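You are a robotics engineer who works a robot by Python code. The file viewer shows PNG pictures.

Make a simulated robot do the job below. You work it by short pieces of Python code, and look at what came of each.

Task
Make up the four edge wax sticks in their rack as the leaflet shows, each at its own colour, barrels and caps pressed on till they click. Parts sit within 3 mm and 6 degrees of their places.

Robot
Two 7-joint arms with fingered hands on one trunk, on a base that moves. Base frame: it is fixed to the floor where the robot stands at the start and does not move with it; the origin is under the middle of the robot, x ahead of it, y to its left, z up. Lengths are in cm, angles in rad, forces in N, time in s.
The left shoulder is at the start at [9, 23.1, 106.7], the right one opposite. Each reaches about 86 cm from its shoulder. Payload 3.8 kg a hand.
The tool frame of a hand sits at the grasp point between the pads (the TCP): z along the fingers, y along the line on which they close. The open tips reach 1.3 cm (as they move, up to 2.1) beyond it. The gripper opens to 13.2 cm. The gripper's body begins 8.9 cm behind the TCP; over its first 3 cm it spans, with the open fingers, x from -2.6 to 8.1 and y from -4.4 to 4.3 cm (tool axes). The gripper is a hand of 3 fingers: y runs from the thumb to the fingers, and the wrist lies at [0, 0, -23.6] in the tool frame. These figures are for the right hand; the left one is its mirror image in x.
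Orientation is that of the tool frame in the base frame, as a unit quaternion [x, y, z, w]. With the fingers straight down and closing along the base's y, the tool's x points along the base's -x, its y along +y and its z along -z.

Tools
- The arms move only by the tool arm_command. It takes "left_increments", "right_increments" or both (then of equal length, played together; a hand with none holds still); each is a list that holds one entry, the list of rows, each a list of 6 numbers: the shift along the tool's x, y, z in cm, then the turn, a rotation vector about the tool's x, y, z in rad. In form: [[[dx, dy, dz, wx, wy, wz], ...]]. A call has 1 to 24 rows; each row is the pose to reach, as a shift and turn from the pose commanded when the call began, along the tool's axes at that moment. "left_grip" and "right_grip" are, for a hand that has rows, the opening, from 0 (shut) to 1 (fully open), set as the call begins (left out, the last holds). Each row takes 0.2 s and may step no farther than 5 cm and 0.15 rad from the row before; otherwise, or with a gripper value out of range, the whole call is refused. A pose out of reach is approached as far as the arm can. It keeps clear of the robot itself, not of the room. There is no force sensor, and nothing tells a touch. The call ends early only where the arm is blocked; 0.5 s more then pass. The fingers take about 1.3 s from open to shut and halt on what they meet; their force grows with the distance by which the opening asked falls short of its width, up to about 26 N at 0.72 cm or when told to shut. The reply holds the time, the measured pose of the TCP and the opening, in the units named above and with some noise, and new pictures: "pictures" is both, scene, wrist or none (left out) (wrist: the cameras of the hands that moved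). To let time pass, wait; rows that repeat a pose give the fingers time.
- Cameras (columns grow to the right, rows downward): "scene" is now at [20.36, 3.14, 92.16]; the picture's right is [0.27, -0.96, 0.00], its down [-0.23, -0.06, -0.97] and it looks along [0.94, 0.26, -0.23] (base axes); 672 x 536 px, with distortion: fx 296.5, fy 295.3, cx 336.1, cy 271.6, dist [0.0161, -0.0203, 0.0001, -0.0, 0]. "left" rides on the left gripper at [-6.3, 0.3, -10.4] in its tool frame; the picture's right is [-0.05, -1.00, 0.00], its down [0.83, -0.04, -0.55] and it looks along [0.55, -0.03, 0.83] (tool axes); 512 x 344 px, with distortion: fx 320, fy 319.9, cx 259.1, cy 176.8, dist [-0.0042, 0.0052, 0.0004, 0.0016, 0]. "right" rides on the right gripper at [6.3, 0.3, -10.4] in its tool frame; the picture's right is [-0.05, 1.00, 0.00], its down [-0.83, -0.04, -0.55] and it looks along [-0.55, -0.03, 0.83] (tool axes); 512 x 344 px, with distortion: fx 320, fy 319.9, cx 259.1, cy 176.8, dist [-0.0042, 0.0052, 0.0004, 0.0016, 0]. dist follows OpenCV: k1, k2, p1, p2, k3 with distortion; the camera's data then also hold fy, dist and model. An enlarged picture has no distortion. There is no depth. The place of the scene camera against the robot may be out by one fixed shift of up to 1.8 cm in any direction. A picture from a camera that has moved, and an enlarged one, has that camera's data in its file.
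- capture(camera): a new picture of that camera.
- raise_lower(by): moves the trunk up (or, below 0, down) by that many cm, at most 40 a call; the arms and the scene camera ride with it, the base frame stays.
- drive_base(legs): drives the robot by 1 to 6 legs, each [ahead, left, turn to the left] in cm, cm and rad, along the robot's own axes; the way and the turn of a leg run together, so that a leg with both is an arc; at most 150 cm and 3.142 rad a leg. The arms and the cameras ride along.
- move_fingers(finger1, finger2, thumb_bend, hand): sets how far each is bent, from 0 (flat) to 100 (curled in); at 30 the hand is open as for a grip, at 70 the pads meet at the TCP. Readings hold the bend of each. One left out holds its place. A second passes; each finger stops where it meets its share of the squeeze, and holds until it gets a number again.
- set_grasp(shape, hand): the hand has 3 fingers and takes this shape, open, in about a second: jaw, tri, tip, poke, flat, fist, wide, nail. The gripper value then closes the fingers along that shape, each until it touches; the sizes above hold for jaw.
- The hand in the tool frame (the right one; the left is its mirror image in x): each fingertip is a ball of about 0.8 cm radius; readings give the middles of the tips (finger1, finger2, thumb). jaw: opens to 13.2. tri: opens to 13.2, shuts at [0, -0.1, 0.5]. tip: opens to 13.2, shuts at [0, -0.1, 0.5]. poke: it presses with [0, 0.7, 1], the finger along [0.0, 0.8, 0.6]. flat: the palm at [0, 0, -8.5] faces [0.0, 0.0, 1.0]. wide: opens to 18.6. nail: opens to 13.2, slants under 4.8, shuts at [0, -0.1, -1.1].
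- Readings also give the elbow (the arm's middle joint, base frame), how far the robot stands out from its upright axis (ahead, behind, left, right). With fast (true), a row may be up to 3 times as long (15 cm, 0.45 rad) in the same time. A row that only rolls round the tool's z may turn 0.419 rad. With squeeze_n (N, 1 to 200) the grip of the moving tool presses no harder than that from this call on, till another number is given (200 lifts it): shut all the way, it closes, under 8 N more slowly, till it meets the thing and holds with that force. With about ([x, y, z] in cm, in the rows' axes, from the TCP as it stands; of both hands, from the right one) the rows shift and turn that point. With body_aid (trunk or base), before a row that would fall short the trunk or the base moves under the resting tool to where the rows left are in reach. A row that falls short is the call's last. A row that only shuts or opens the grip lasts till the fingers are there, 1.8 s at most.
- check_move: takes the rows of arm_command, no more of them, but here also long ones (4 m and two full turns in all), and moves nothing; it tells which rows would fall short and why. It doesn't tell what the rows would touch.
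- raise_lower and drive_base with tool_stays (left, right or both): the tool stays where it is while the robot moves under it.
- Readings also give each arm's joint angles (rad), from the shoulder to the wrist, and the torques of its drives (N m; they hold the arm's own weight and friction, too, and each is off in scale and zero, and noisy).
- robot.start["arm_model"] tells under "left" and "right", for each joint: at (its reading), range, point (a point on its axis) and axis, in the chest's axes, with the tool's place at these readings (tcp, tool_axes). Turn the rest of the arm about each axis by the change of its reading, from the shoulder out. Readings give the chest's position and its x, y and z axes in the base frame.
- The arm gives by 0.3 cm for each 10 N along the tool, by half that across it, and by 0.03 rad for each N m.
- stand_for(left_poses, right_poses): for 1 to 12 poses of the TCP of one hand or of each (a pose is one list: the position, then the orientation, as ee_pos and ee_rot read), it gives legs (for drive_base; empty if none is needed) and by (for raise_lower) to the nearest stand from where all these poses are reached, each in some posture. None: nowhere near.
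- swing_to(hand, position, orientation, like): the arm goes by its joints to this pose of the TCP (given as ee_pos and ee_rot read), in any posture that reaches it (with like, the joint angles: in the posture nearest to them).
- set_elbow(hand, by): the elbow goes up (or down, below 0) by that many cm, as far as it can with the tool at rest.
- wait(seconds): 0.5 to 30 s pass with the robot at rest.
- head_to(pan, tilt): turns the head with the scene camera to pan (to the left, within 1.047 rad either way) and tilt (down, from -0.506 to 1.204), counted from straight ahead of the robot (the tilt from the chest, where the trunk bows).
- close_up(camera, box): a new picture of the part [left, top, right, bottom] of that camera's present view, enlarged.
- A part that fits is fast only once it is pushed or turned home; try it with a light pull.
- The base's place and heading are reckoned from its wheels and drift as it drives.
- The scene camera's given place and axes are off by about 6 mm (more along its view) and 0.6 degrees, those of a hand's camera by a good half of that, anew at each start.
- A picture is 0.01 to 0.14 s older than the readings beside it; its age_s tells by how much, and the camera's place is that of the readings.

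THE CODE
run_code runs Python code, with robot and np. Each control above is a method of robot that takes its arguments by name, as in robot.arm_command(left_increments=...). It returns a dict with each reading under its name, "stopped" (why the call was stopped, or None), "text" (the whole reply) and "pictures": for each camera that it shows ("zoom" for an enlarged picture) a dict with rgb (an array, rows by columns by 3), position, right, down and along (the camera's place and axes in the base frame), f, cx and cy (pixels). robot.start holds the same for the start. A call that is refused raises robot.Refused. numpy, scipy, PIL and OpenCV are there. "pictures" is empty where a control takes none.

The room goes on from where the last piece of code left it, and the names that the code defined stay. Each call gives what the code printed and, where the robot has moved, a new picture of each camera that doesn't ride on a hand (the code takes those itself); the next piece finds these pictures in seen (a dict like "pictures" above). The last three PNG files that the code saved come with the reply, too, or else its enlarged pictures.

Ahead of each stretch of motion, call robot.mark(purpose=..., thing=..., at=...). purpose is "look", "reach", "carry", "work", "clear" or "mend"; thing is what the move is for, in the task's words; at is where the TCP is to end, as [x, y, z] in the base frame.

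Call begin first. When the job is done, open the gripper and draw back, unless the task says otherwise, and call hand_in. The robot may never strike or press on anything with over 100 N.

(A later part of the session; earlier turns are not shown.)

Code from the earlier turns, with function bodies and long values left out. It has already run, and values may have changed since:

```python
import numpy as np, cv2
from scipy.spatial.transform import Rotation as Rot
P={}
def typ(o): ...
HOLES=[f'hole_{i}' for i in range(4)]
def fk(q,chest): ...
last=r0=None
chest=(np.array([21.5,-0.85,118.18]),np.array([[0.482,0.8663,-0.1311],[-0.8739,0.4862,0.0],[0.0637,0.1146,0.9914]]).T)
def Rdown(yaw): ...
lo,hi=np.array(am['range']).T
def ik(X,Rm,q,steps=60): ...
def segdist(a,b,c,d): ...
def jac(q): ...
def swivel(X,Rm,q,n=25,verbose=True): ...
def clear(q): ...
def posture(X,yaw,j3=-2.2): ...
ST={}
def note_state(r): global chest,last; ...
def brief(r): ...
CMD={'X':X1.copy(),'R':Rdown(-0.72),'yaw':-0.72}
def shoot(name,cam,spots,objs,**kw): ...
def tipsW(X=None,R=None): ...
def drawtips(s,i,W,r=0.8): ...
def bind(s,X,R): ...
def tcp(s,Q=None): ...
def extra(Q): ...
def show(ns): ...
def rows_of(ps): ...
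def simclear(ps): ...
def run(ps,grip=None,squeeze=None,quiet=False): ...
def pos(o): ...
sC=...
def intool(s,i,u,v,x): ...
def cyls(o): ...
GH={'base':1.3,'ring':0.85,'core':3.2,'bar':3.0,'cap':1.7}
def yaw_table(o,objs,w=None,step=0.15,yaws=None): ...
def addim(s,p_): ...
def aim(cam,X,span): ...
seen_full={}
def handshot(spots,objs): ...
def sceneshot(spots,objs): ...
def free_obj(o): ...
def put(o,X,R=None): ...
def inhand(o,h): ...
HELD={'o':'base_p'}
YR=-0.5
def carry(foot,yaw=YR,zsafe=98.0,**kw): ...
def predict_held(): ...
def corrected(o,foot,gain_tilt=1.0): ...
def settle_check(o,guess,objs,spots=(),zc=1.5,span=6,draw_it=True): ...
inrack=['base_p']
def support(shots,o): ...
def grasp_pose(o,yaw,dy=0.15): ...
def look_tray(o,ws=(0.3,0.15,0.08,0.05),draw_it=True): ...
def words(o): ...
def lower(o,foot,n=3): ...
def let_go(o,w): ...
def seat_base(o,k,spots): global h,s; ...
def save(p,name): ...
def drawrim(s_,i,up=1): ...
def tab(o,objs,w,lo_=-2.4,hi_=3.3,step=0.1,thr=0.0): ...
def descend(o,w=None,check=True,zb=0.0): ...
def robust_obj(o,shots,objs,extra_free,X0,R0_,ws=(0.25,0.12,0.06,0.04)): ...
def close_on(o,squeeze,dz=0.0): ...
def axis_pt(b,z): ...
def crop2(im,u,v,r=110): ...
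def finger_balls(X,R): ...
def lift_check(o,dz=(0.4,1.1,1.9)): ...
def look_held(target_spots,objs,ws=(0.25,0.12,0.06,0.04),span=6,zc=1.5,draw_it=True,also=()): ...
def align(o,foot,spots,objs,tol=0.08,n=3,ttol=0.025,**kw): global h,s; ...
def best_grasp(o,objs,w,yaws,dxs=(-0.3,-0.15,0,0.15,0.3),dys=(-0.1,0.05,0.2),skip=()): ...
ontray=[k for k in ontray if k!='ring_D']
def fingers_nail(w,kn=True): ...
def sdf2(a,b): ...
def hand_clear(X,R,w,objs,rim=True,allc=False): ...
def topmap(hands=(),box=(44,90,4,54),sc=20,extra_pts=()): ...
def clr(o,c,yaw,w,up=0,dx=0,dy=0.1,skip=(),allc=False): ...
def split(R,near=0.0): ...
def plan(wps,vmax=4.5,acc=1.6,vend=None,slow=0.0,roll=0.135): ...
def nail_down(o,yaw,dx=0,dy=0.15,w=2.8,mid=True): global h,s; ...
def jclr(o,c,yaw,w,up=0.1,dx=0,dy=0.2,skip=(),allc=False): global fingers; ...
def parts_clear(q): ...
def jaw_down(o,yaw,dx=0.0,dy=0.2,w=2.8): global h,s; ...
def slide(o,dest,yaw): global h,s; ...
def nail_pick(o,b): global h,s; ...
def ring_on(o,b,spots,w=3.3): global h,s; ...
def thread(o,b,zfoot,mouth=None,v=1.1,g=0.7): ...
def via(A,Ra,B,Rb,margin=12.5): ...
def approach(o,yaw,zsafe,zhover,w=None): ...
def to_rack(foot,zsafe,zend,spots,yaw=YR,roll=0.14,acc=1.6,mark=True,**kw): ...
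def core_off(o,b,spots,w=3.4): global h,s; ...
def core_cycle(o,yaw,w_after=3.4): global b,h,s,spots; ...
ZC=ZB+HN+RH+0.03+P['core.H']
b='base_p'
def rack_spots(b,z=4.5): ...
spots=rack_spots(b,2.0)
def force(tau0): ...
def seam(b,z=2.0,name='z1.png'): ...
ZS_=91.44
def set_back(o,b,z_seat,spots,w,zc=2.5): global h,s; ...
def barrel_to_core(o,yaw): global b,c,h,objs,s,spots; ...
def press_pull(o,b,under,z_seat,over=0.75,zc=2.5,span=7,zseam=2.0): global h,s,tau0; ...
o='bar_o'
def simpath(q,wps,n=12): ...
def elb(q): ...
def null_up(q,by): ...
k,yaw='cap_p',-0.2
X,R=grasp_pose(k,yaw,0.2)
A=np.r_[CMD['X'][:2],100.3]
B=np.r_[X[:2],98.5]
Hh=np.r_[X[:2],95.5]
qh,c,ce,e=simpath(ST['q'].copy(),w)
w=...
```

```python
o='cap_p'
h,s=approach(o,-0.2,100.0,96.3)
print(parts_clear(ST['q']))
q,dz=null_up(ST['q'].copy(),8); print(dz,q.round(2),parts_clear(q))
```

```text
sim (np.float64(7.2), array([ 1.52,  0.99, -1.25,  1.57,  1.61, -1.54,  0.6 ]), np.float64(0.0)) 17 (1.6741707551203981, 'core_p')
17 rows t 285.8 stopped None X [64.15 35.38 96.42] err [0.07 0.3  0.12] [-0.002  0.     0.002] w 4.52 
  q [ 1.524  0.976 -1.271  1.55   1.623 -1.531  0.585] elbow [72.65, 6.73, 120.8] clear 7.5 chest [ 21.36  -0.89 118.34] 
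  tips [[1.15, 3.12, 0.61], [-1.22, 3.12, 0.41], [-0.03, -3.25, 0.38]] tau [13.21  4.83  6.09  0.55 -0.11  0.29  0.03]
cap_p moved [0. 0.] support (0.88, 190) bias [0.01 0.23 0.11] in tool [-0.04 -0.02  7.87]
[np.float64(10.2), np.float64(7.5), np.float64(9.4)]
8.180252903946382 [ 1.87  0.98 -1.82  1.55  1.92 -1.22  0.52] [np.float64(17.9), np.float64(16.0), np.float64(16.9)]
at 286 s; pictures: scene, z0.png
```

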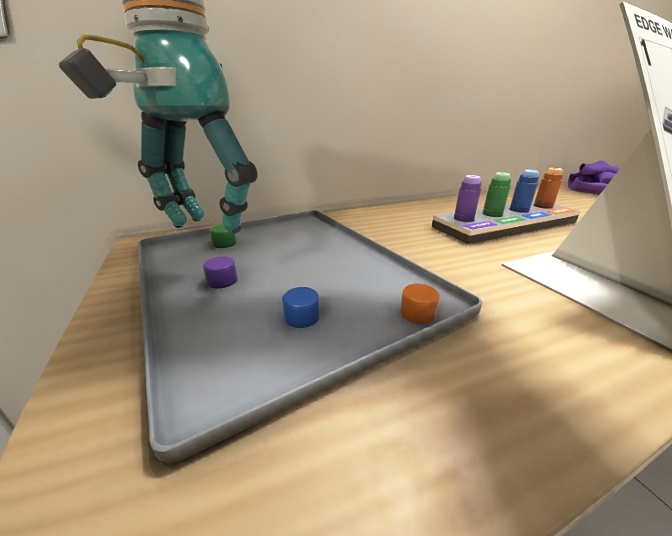

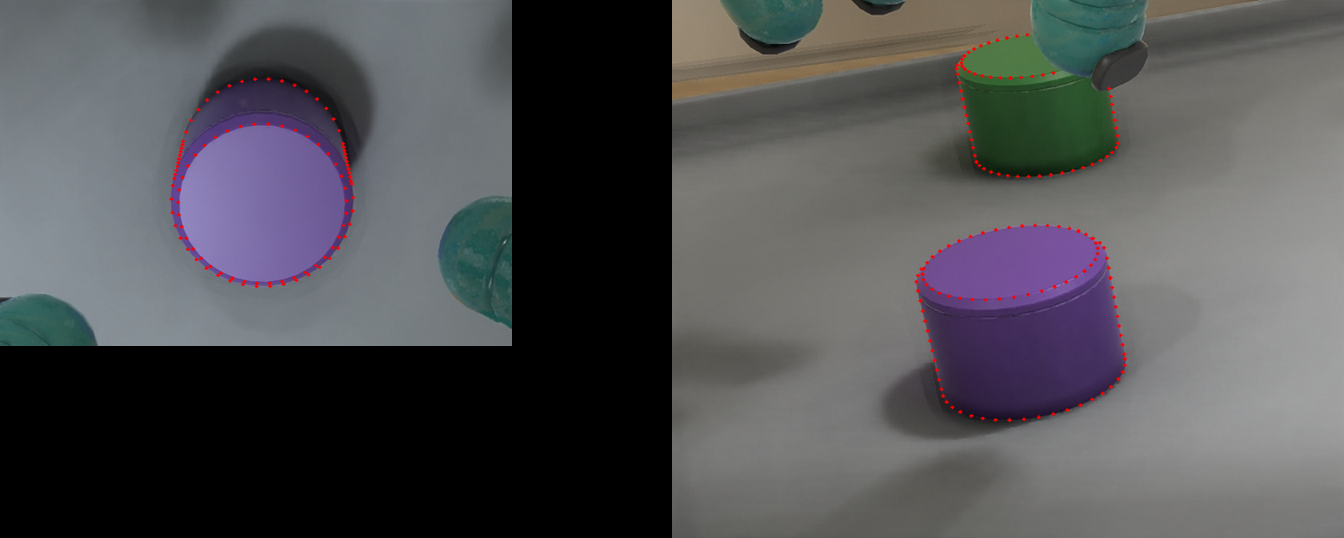

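```python
r=robot.set_elbow(hand='right',by=8); note_state(r); brief(r); print(r['text'][:300])
print('TCP vs cmd',(ST['X']-CMD['X']).round(2),Rot.from_matrix(ST['R']@CMD['R'].T).as_rotvec().round(3))
h,s=look_tray(o)
```

```text
t 287.2 stopped None X [64.15 35.35 96.37] err [0.07 0.27 0.07] [-0.002  0.     0.002] w 4.52 
  q [ 1.852  0.983 -1.792  1.546  1.904 -1.234  0.524] elbow [70.38, 7.56, 129.07] clear 15.5 chest [ 21.32  -0.97 118.41] 
  tips [[1.15, 3.12, 0.61], [-1.22, 3.12, 0.41], [-0.03, -3.25, 0.38]] tau [13.95  3.73  5.88 -0.95 -0.11  0.08  0.04]
t: 287.2
left_ee_pos: [26.47, 51.04, 128.26]
left_ee_rot: [-0.507, 0.862, -0.002, -0.001]
left_grip_width: 13.18
left_shape: jaw
left_bend: [30.0, 30.0, 30.0]
left_fingertips: [[-1.21, 7.44, 0.48], [1.27, 7.34, 0.51], [-0.09, -7.49, 0.45]]
left_joint angles: [2.171, 1.035, -1.36, 1.237, -1.101, 1.99
TCP vs cmd [0.07 0.27 0.07] [-0.002  0.     0.002]
cap_p moved [ 0. -0.] support (0.87, 190) bias [-0.    0.19  0.07] in tool [-0.05  0.02  7.83]
at 287 s; pictures: scene, z0.png
```

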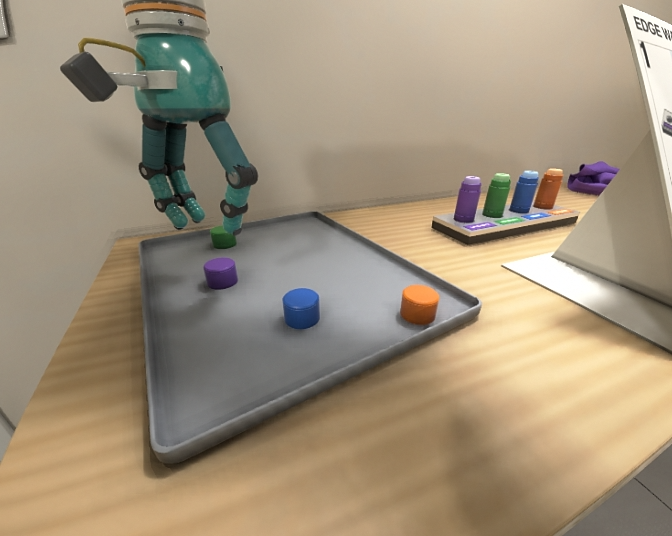

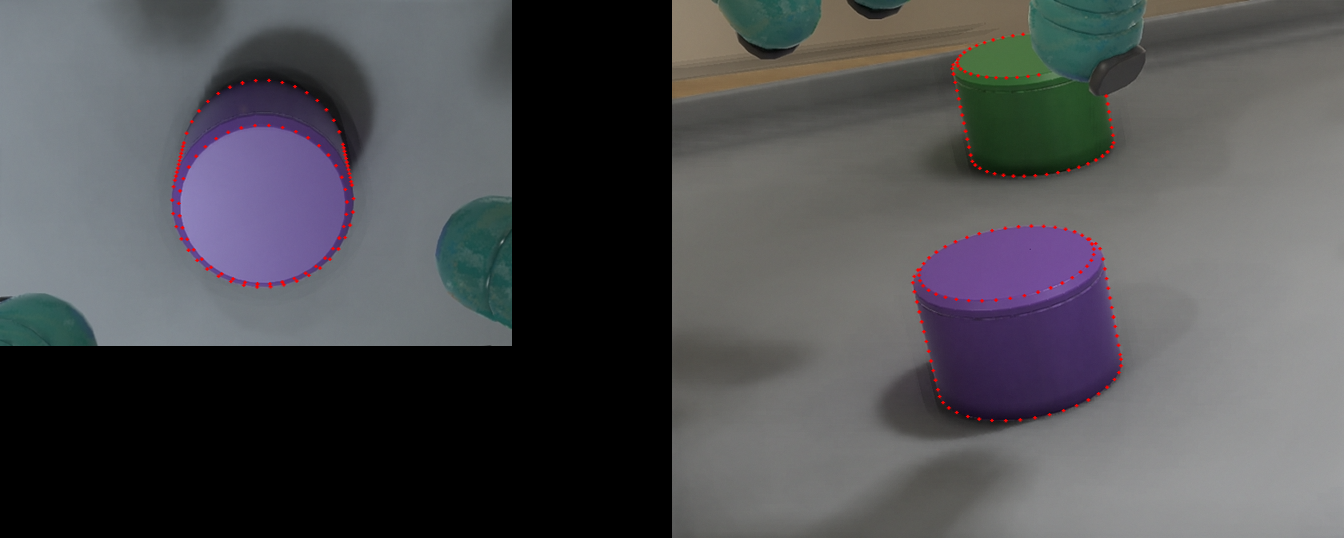

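```python
ZK=ZS_+P['bar.H']; ZN=ZS_+P['bar.Hn']; print(ZK,ZN,ZC)
for k in 'pgbo':
    c_=axis_pt('bar_'+k,3.0); put('bar_'+k,[c_[0],c_[1],ZS_-0.01]); print(k,pos('bar_'+k).round(2),pos('base_'+k).round(2),pos('core_'+k).round(2))
h,s=descend(o); h,s=close_on(o,20)
b='base_'+o[-1]; u_='bar_'+o[-1]
def cap_spots(b): 
    nb=sorted([k for k in inrack if typ(k)=='base' and k!=b],key=lambda k:np.linalg.norm(pos(k)-pos(b)))[:2]
    return [(axis_pt(b,4.0),8)]+[(axis_pt(k,4.5),9) for k in nb]
spots=cap_spots(b); kw=dict(span=7,zc=1.0,also=[u_,b]); objs=[o]+inrack+HOLES
print(HELD['t'])
assert abs(HELD['t'][2]-2.15)<0.3
h,s=to_rack(np.r_[pos(u_)[:2],ZC+0.6],100.8,ZK,spots,**kw); print('offset',(np.r_[pos(u_)[:2],ZC]-pos(o)).round(3))
```

```text
95.43441570188807 96.42793476122141 97.22731230279997
p [89.83  6.72 91.43] [89.81  6.72 89.74] [89.81  6.72 92.85]
g [93.77  1.73 91.43] [93.75  1.73 89.74] [93.75  1.73 92.85]
b [97.78 -3.4  91.43] [97.76 -3.39 89.74] [97.76 -3.39 92.85]
o [101.82  -8.4   91.43] [101.78  -8.38  89.74] [101.78  -8.38  92.85]
5 rows t 288.7 stopped None X [64.04 34.97 90.71] err [-0.05  0.02  0.08] [0.    0.    0.002] w 4.52 
  q [ 1.751  0.948 -1.806  1.545  1.827 -1.145  0.552] elbow [70.99, 8.3, 125.87] clear 13.4 chest [ 21.33  -1.06 118.34] 
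  tips [[1.15, 3.12, 0.61], [-1.22, 3.12, 0.41], [-0.03, -3.25, 0.38]] tau [13.83  3.42  5.53 -1.01 -0.08  0.27 -0.03]
cap_p moved [ 0. -0.] support (0.94, 177) bias [-0.07  0.02  0.09] in tool [-0.05  0.32  2.17]
1 rows t 290.0 stopped None X [64.03 35.   90.72] err [-0.06  0.05  0.09] [0.    0.    0.002] w 2.68 
  q [ 1.752  0.948 -1.806  1.545  1.827 -1.145  0.552] elbow [70.99, 8.3, 125.87] clear 13.4 chest [ 21.33  -1.05 118.34] 
  tips [[1.24, 1.89, 0.5], [-1.24, 2.11, 0.51], [-0.04, -2.09, 0.28]] tau [13.96  3.95  5.5  -0.7   0.    0.2   0.  ]
held cap_p shift [-0.05 -0.04  0.04] tilt -0.011 0.024 in hand [-0.02  0.19  2.12] support (0.95, 141)
[-0.02450227  0.19372416  2.11581423]
sim (np.float64(12.4), array([ 1.82,  1.82, -1.89,  1.6 ,  1.85, -1.34,  0.05]), np.float64(0.0)) 14
14 rows t 293.4 stopped None X [89.75  6.75 99.76] err [ 0.09  0.2  -0.18] [-0.003 -0.004  0.003] w 2.61 
  q [ 1.742  1.798 -1.838  1.583  1.848 -1.332  0.049] elbow [73.45, -18.4, 129.16] clear 11.8 chest [ 21.07  -1.32 118.41] 
  tips [[1.19, 1.81, 0.4], [-1.24, 2.11, 0.51], [-0.03, -2.01, 0.27]] tau [ 6.51  1.15  5.73 -1.18 -0.03  0.22  0.  ]
cap_p [89.78  6.87 97.74] tilt -0.026 -0.002 sd [0.014, 0.01, 0.008, 0.005, 0.004] in hand [0.01 0.24 2.01] bias [-0.05  0.1  -0.2 ] support (0.9, 271) [('bar_p', [89.82, 6.72]), ('base_p', [89.81, 6.72])] w 2.61
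offset [ 0.04  -0.15  -0.508]
at 293 s; pictures: scene, z1.png, z0.png
```

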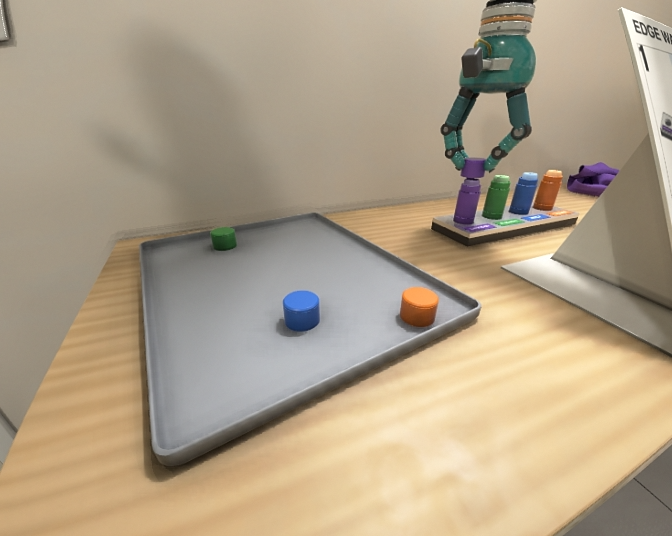

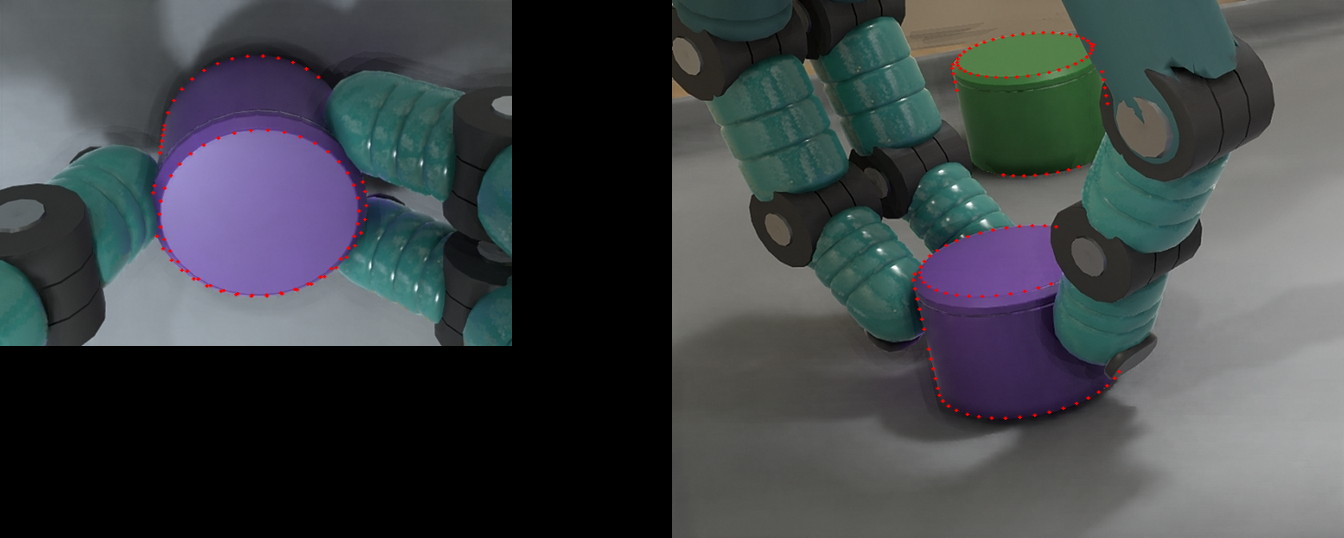

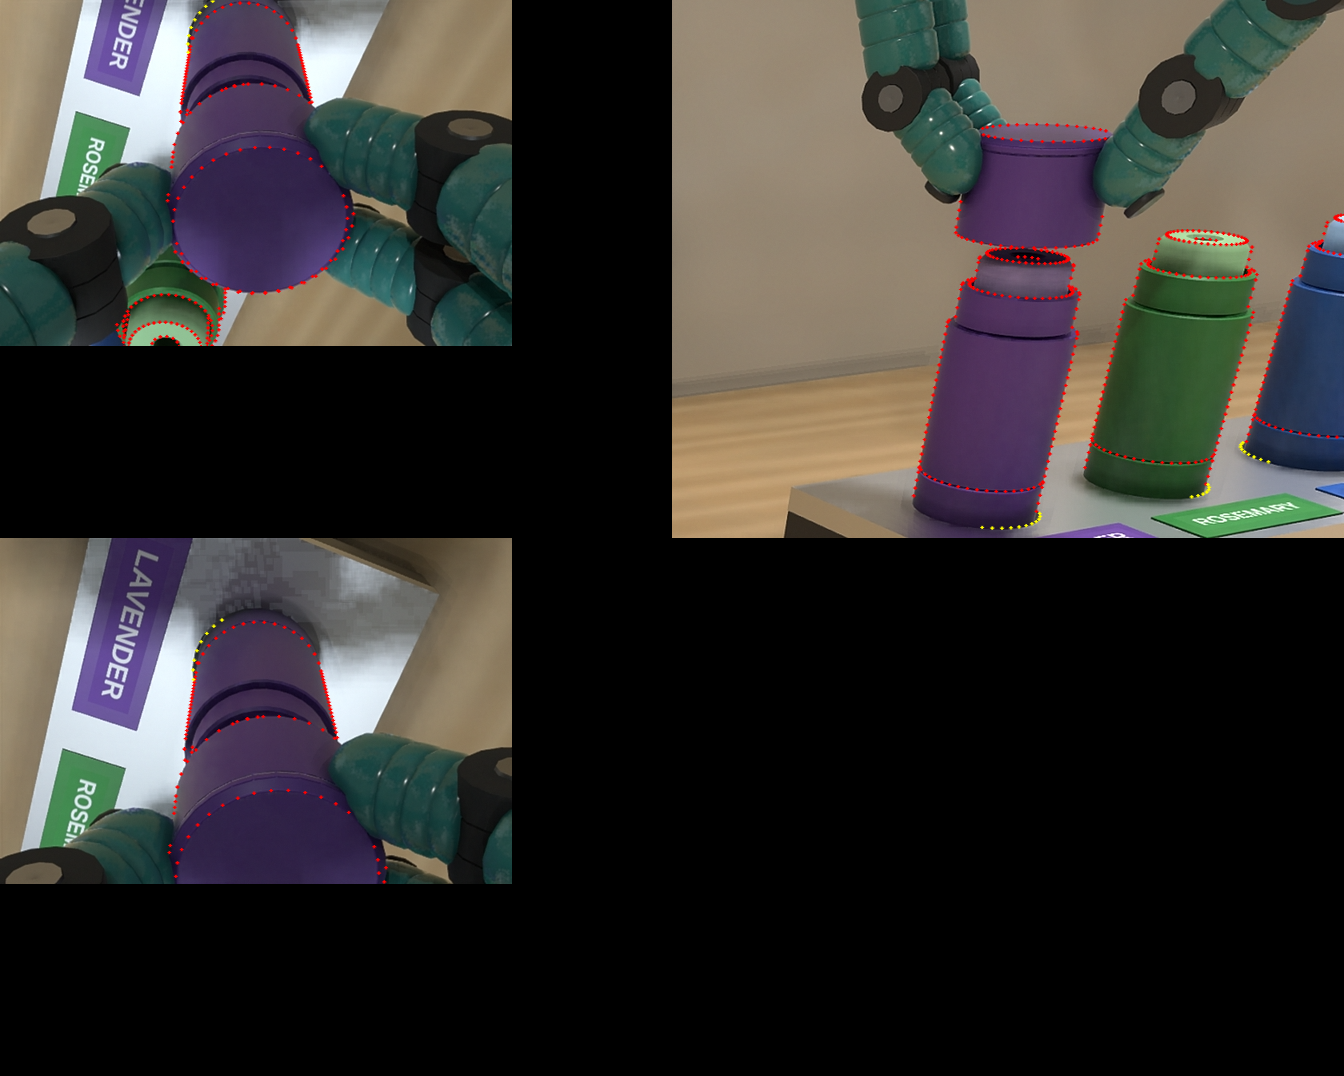

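```python
def cap_to_neck(o,u_):
    global h,s
    off=(pos(u_)-pos(o))[:2]; tilt=np.hypot(P[o+'.ax'],P[o+'.ay'])
    assert HELD['sup'][0]>0.65 and np.linalg.norm(off)<0.6 and tilt<0.12 and pos(o)[2]>ZC+0.1
    X,R=corrected(o,np.r_[pos(u_)[:2],ZN+0.25],1.0 if tilt>0.01 else 0); X0=CMD['X'].copy(); L=X0[2]-X[2]
    first=min(0.3,pos(o)[2]-ZC-0.1)
    run([(np.r_[X[:2],X0[2]-k],R) for k in (first,(first+L)/2,L)],quiet=True)
    h,s=look_held(spots,objs,**kw); print('offset to neck',(np.r_[pos(u_)[:2],ZN]-pos(o)).round(3))
cap_to_neck(o,u_)
```

```text
cap_p [89.87  6.58 96.95] tilt 0.002 0.005 sd [0.014, 0.01, 0.007, 0.004, 0.004] in hand [0.02 0.24 1.99] bias [ 0.02 -0.05  0.05] support (0.91, 310) [('bar_p', [89.82, 6.72]), ('base_p', [89.81, 6.72])] w 2.61
offset to neck [-0.05   0.138 -0.517]
at 294 s; pictures: scene, z0.png
```

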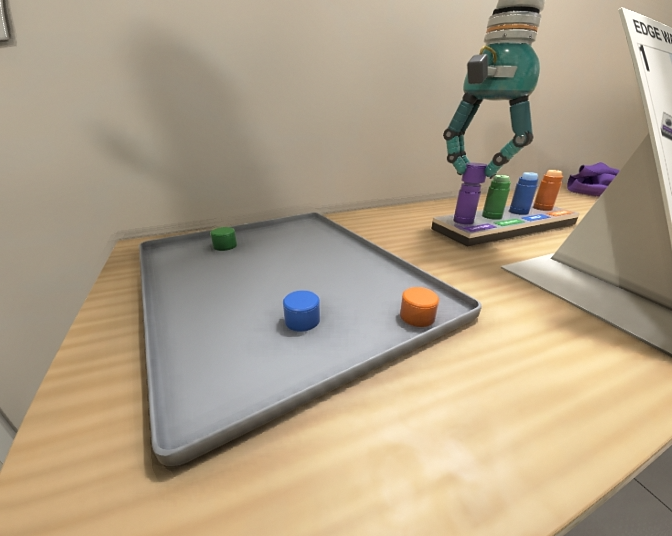

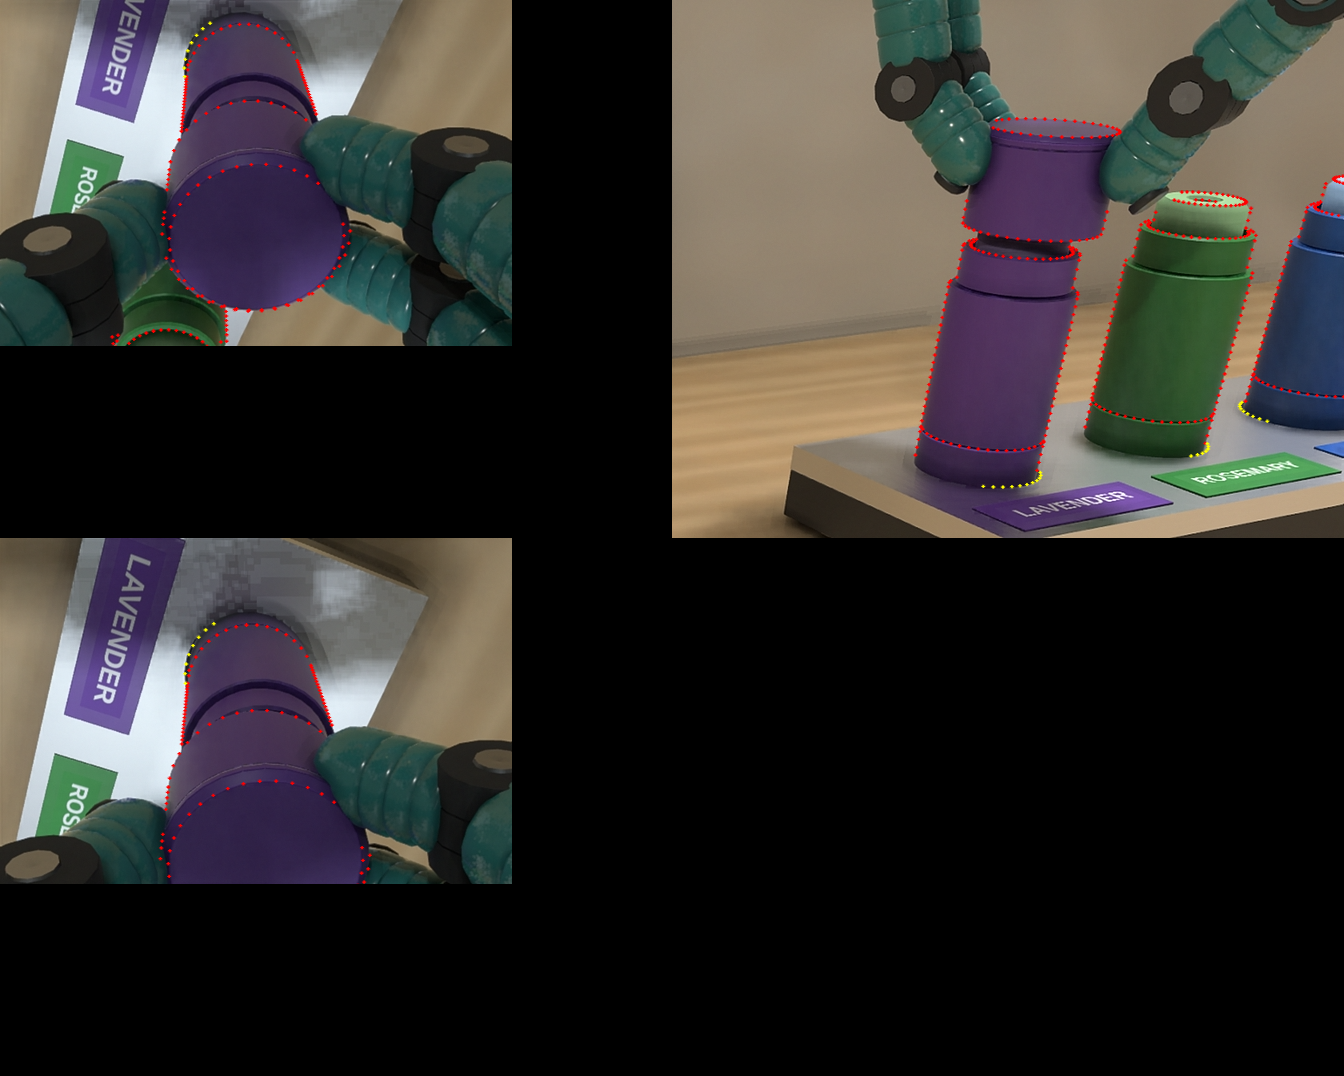

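```python
def cap_centre(o,u_,tol=0.08,n=3):
    global h,s
    for k in range(n):
        off=np.r_[pos(u_)[:2],ZN+0.15]-pos(o)
        if np.linalg.norm(off[:2])<tol: return True
        assert HELD['sup'][0]>0.65 and np.linalg.norm(off[:2])<0.4
        g=0.8 if k==0 else 0.7
        X,R=corrected(o,pos(o)+[off[0]*g,off[1]*g,min(0,off[2])*0.9],0)
        run([(X,R)],quiet=True)
        h,s=look_held(spots,objs,**kw); print('  offset',(np.r_[pos(u_)[:2],ZN]-pos(o)).round(3))
    return np.linalg.norm((pos(u_)-pos(o))[:2])<tol*1.3
print(cap_centre(o,u_))
```

```text
cap_p [89.85  6.69 96.48] tilt 0.001 0.006 sd [0.015, 0.01, 0.008, 0.004, 0.004] in hand [0.01 0.24 2.01] bias [ 0.04 -0.03 -0.06] support (0.91, 309) [('bar_p', [89.82, 6.72]), ('base_p', [89.81, 6.72])] w 2.61
  offset [-0.026  0.023 -0.055]
True
at 295 s; pictures: scene, z0.png
```

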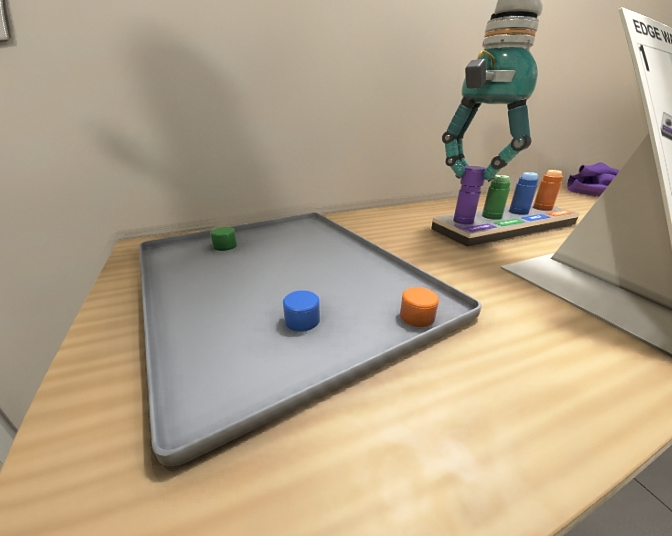

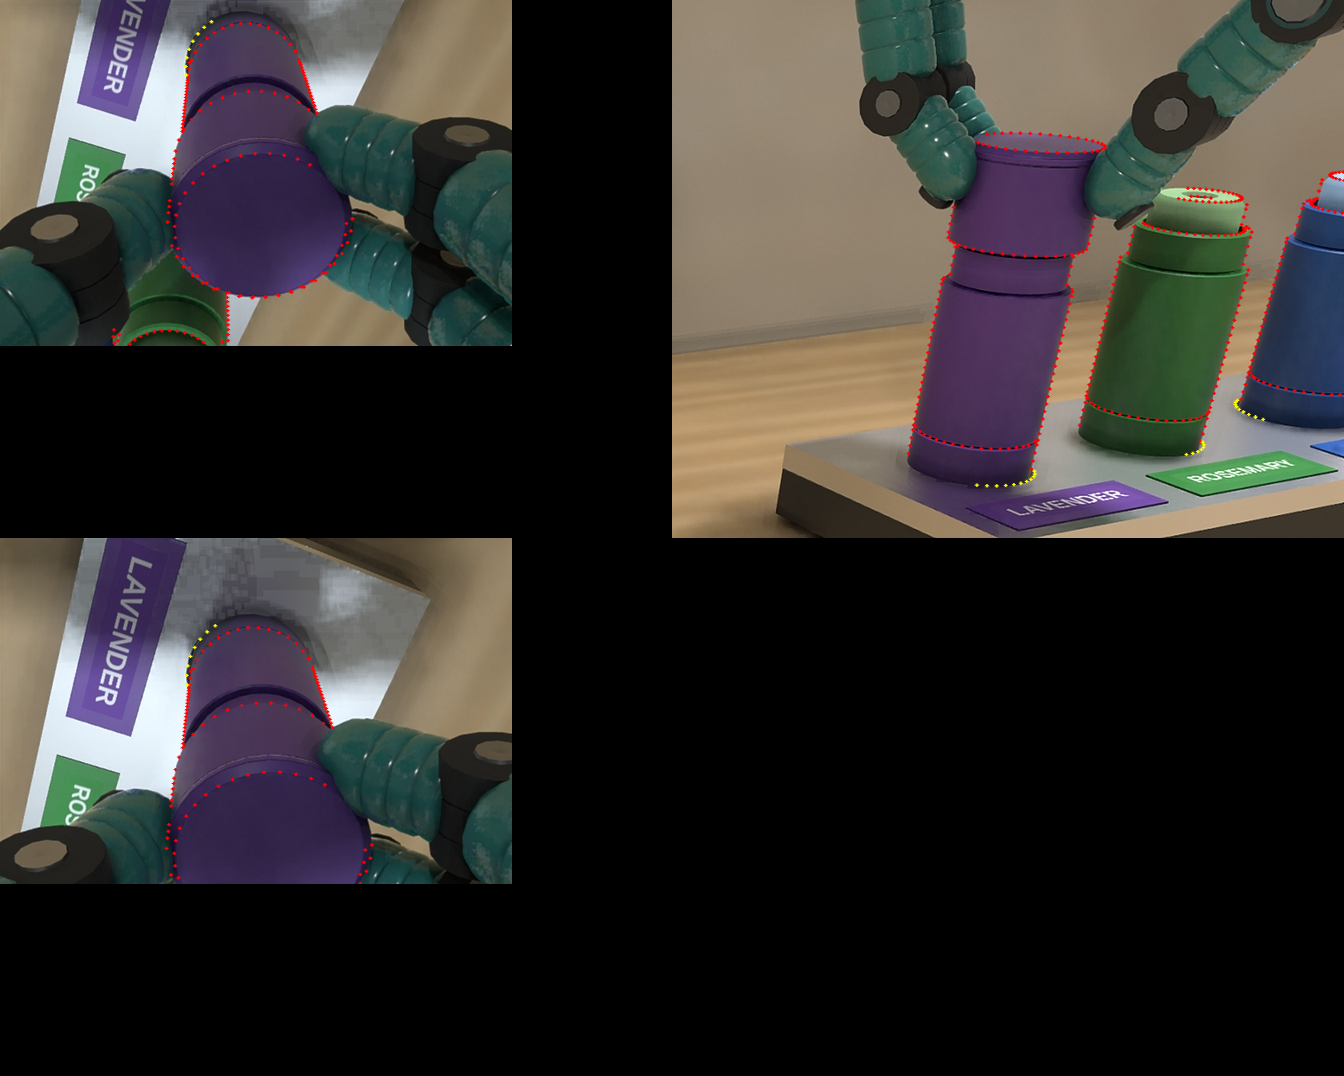

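```python
def seam(b,z=4.0,name='z1.png'):
    seen_full['scene']=dict(robot.capture(camera='scene')['pictures']['scene']); seen_full['scene']['position']=seen_full['scene']['position']+(sC.pose()[0]-sC.p0)
    a=aim('scene',axis_pt(b,z),7); im=cv2.resize(a['rgb'][38:498,166:506],None,fx=2,fy=2,interpolation=cv2.INTER_CUBIC); save(im,name); return im
press_pull(o,b,u_,ZK,over=0.8,zc=1.0,span=7,zseam=4.3)
```

```text
cap_p [89.77  6.81 95.42] tilt -0.014 -0.009 sd [0.016, 0.011, 0.009, 0.005, 0.004] in hand [-0.02  0.23  1.9 ] bias [-0.05  0.09  0.62] support (0.87, 306) [] w 2.61
pressed: force [ 0.1 -1.5 14.3] offset to seat [ 0.053 -0.097  0.01 ] [np.float64(10.2), np.float64(20.3), np.float64(17.9)]
cap_p [89.76  6.79 95.83] tilt -0.011 -0.009 sd [0.016, 0.011, 0.008, 0.005, 0.004] in hand [-0.01  0.24  1.96] bias [-0.05  0.06 -0.03] support (0.84, 308) [] w 2.6
pulled: force [-0.5 -0.6  0.1] rise 0.4
at 297 s; pictures: scene, z0.png, z1.png
```

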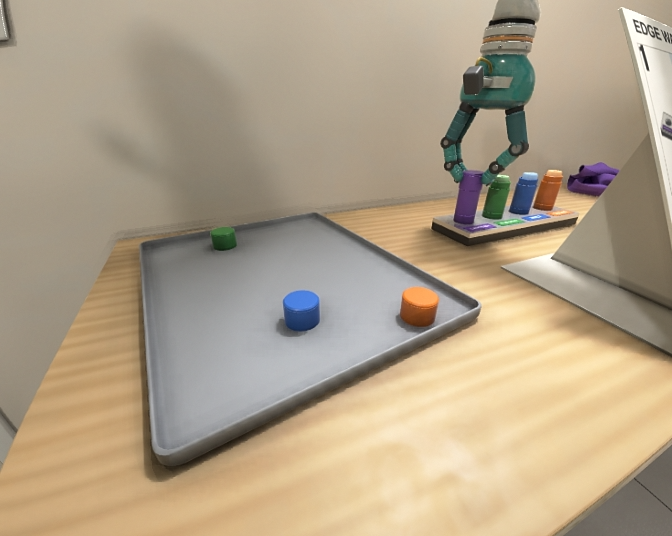

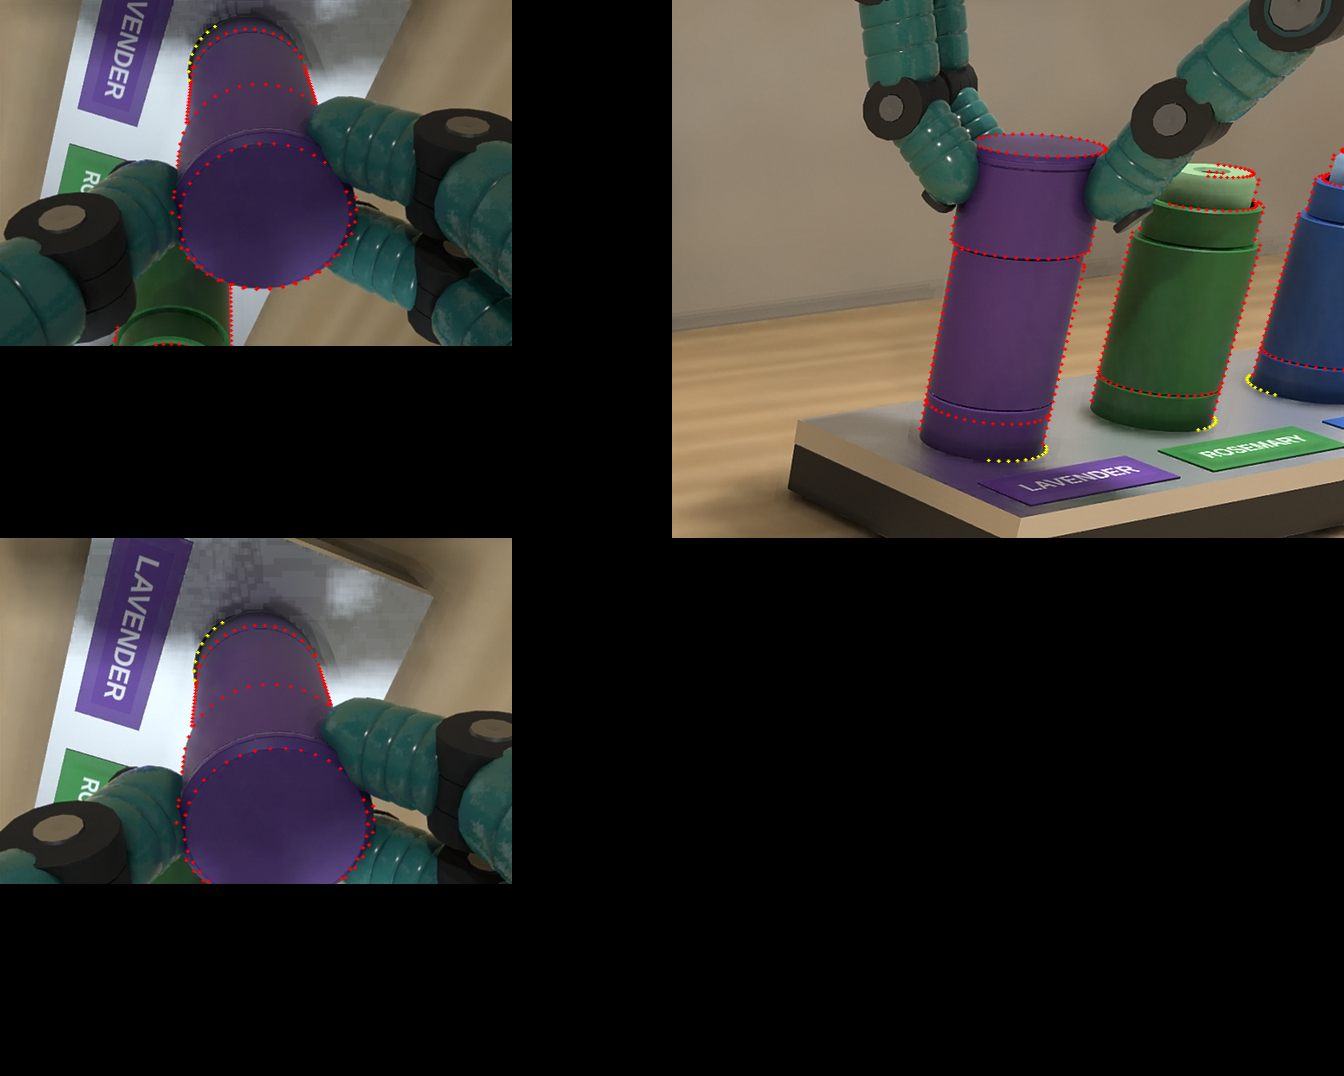

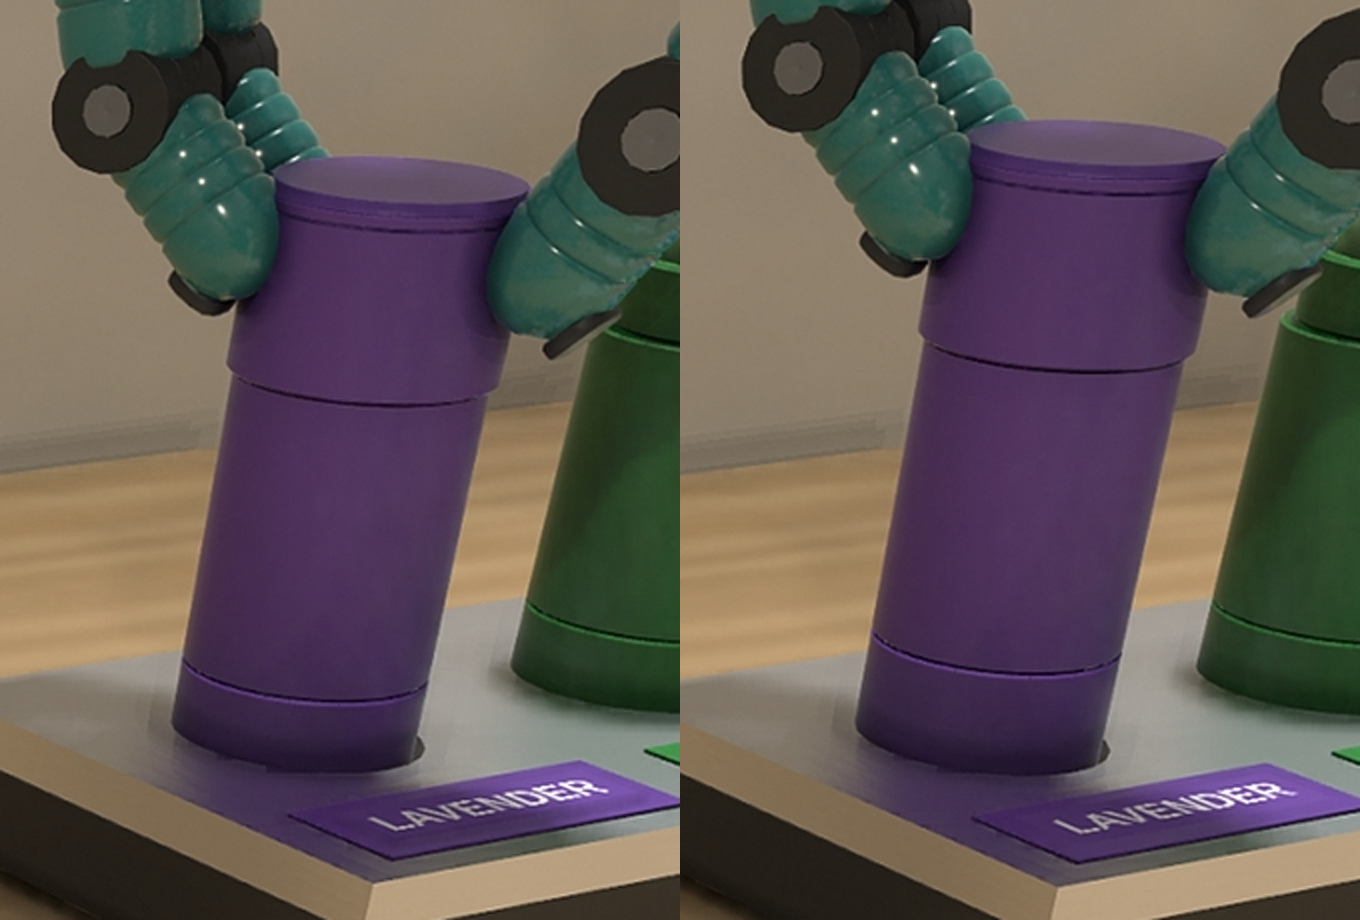

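```python
set_back(o,b,ZK,spots,4.6,zc=1.0)
def predict(k,yaw):
    X,R=grasp_pose(k,yaw,0.2); A=np.r_[CMD['X'][:2],101.3]; B=np.r_[X[:2],99.3]
    w=[(CMD['X'],CMD['R']),(A,CMD['R'])]+[(v[0],v[1]) for v in via(A,CMD['R'],B,R)]+[(B,R),(X,R)]
    q,c,ce,e=simpath(ST['q'].copy(),w); print(k,yaw,c,ce,e,q.round(2),parts_clear(q),hand_clear(X,R,4.6,[j for j in ontray if j!=k]))
for k,y in [('cap_o',0.55),('cap_g',0.1),('cap_b',-0.3)]: predict(k,y)
print(pos('hole_0').round(2),pos('cap_p').round(2))
```

```text
fit: n 1678 median |r| px 0.43 inliers 0.9
cap_p [89.82  6.72 95.47] vs guess [ 0.07 -0.07  0.03] tilt 0.002 0.005
cap_o 0.55 7.4 7.4 0.0 [ 1.67  1.59 -1.81  2.34  1.52 -1.12  0.01] [np.float64(7.4), np.float64(16.3), np.float64(14.4)] (1.0891706828608396, 'rim')
cap_g 0.1 11.2 13.4 0.0 [ 1.65  0.77 -1.7   0.91  1.9  -1.3  -0.19] [np.float64(15.1), np.float64(13.4), np.float64(15.5)] (1.2449803291385875, 'rim')
cap_b -0.3 11.2 11.9 0.0 [ 1.73  1.22 -1.78  2.09  1.62 -1.13  0.97] [np.float64(11.9), np.float64(13.2), np.float64(12.4)] (3.9003212529504894, 'rim')
[89.83  6.65 90.44] [89.82  6.72 95.47]
at 299 s; pictures: scene, z0.png, z2.png
```

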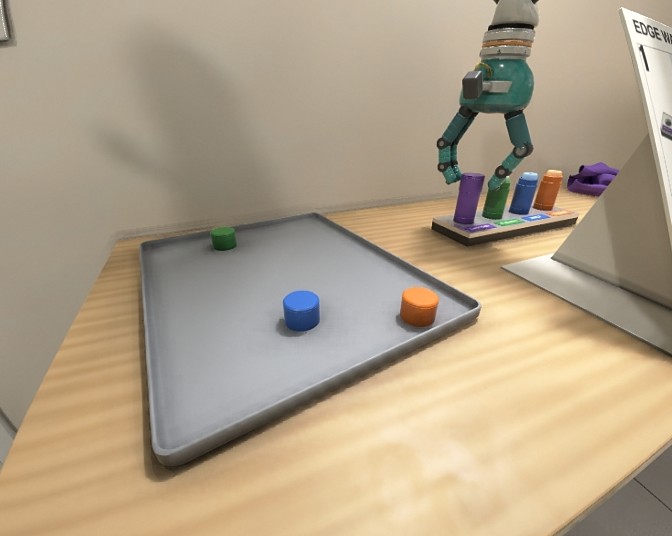

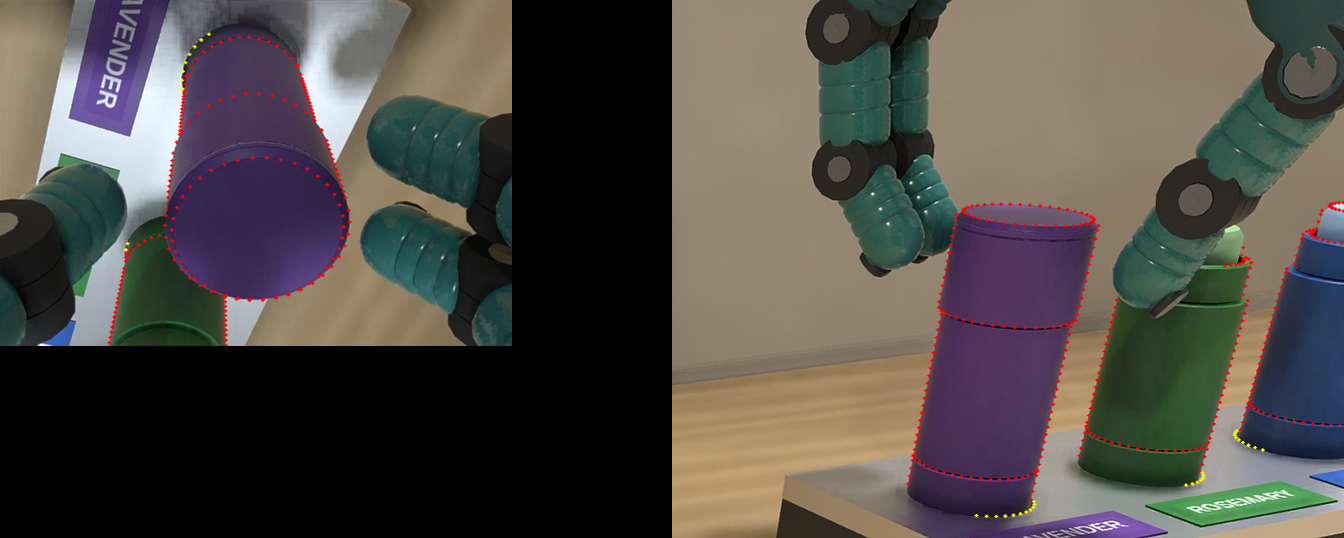

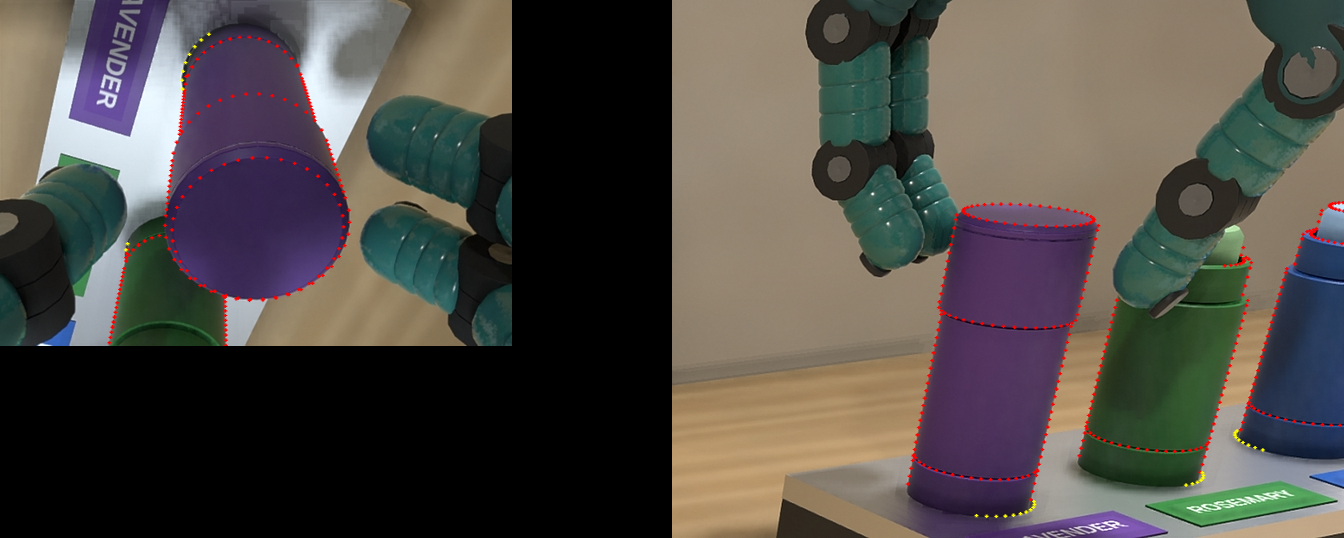

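```python
o='cap_o'
h,s=approach(o,0.6,100.8,95.0)
X,R=grasp_pose(o,0.6,0.2); c_=simclear([((CMD['X']+X)/2,R),(X,R)]); print(c_,hand_clear(X,R,ST['w'],[j for j in ontray if j!=o]))
assert c_[0]>6.8
h,s=descend(o)
```

```text
sim (np.float64(10.1), array([ 1.76,  1.65, -1.76,  2.36,  1.64, -1.21, -0.09]), np.float64(0.0)) 12 (2.9728532272404635, 'cap_o')
12 rows t 302.0 stopped None X [63.77 12.95 95.4 ] err [-0.08  0.03  0.4 ] [-0.005  0.003 -0.003] w 4.73 
  q [ 1.791  1.621 -1.82   2.337  1.655 -1.197 -0.098] elbow [74.64, -12.75, 129.75] clear 9.9 chest [ 21.25  -1.18 118.46] 
  tips [[1.23, 3.04, 0.53], [-1.24, 3.1, 0.51], [-0.08, -3.18, 0.37]] tau [7.   1.81 4.67 0.29 0.   0.26 0.01]
cap_o moved [-0.   -0.02] support (0.92, 192) bias [0.01 0.07 0.3 ] in tool [0.06 0.14 6.76]
(np.float64(7.6), array([ 1.71,  1.58, -1.87,  2.34,  1.52, -1.1 , -0.04]), np.float64(0.0)) (0.9683275097198897, 'rim')
5 rows t 303.3 stopped None X [63.88 12.83 90.5 ] err [ 0.04 -0.03 -0.02] [-0.008  0.004 -0.001] w 4.73 
  q [ 1.714  1.56  -1.906  2.32   1.525 -1.084 -0.047] elbow [75.02, -11.16, 128.72] clear 7.1 chest [ 21.26  -1.19 118.47] 
  tips [[1.23, 3.04, 0.53], [-1.24, 3.1, 0.51], [-0.08, -3.18, 0.37]] tau [ 7.73  2.17  4.7   0.67 -0.07  0.24  0.01]
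cap_o moved [-0.01  0.02] support (0.96, 191) bias [ 0.07 -0.01  0.04] in tool [0.01 0.3  2.01]
at 303 s; pictures: scene, z0.png
```

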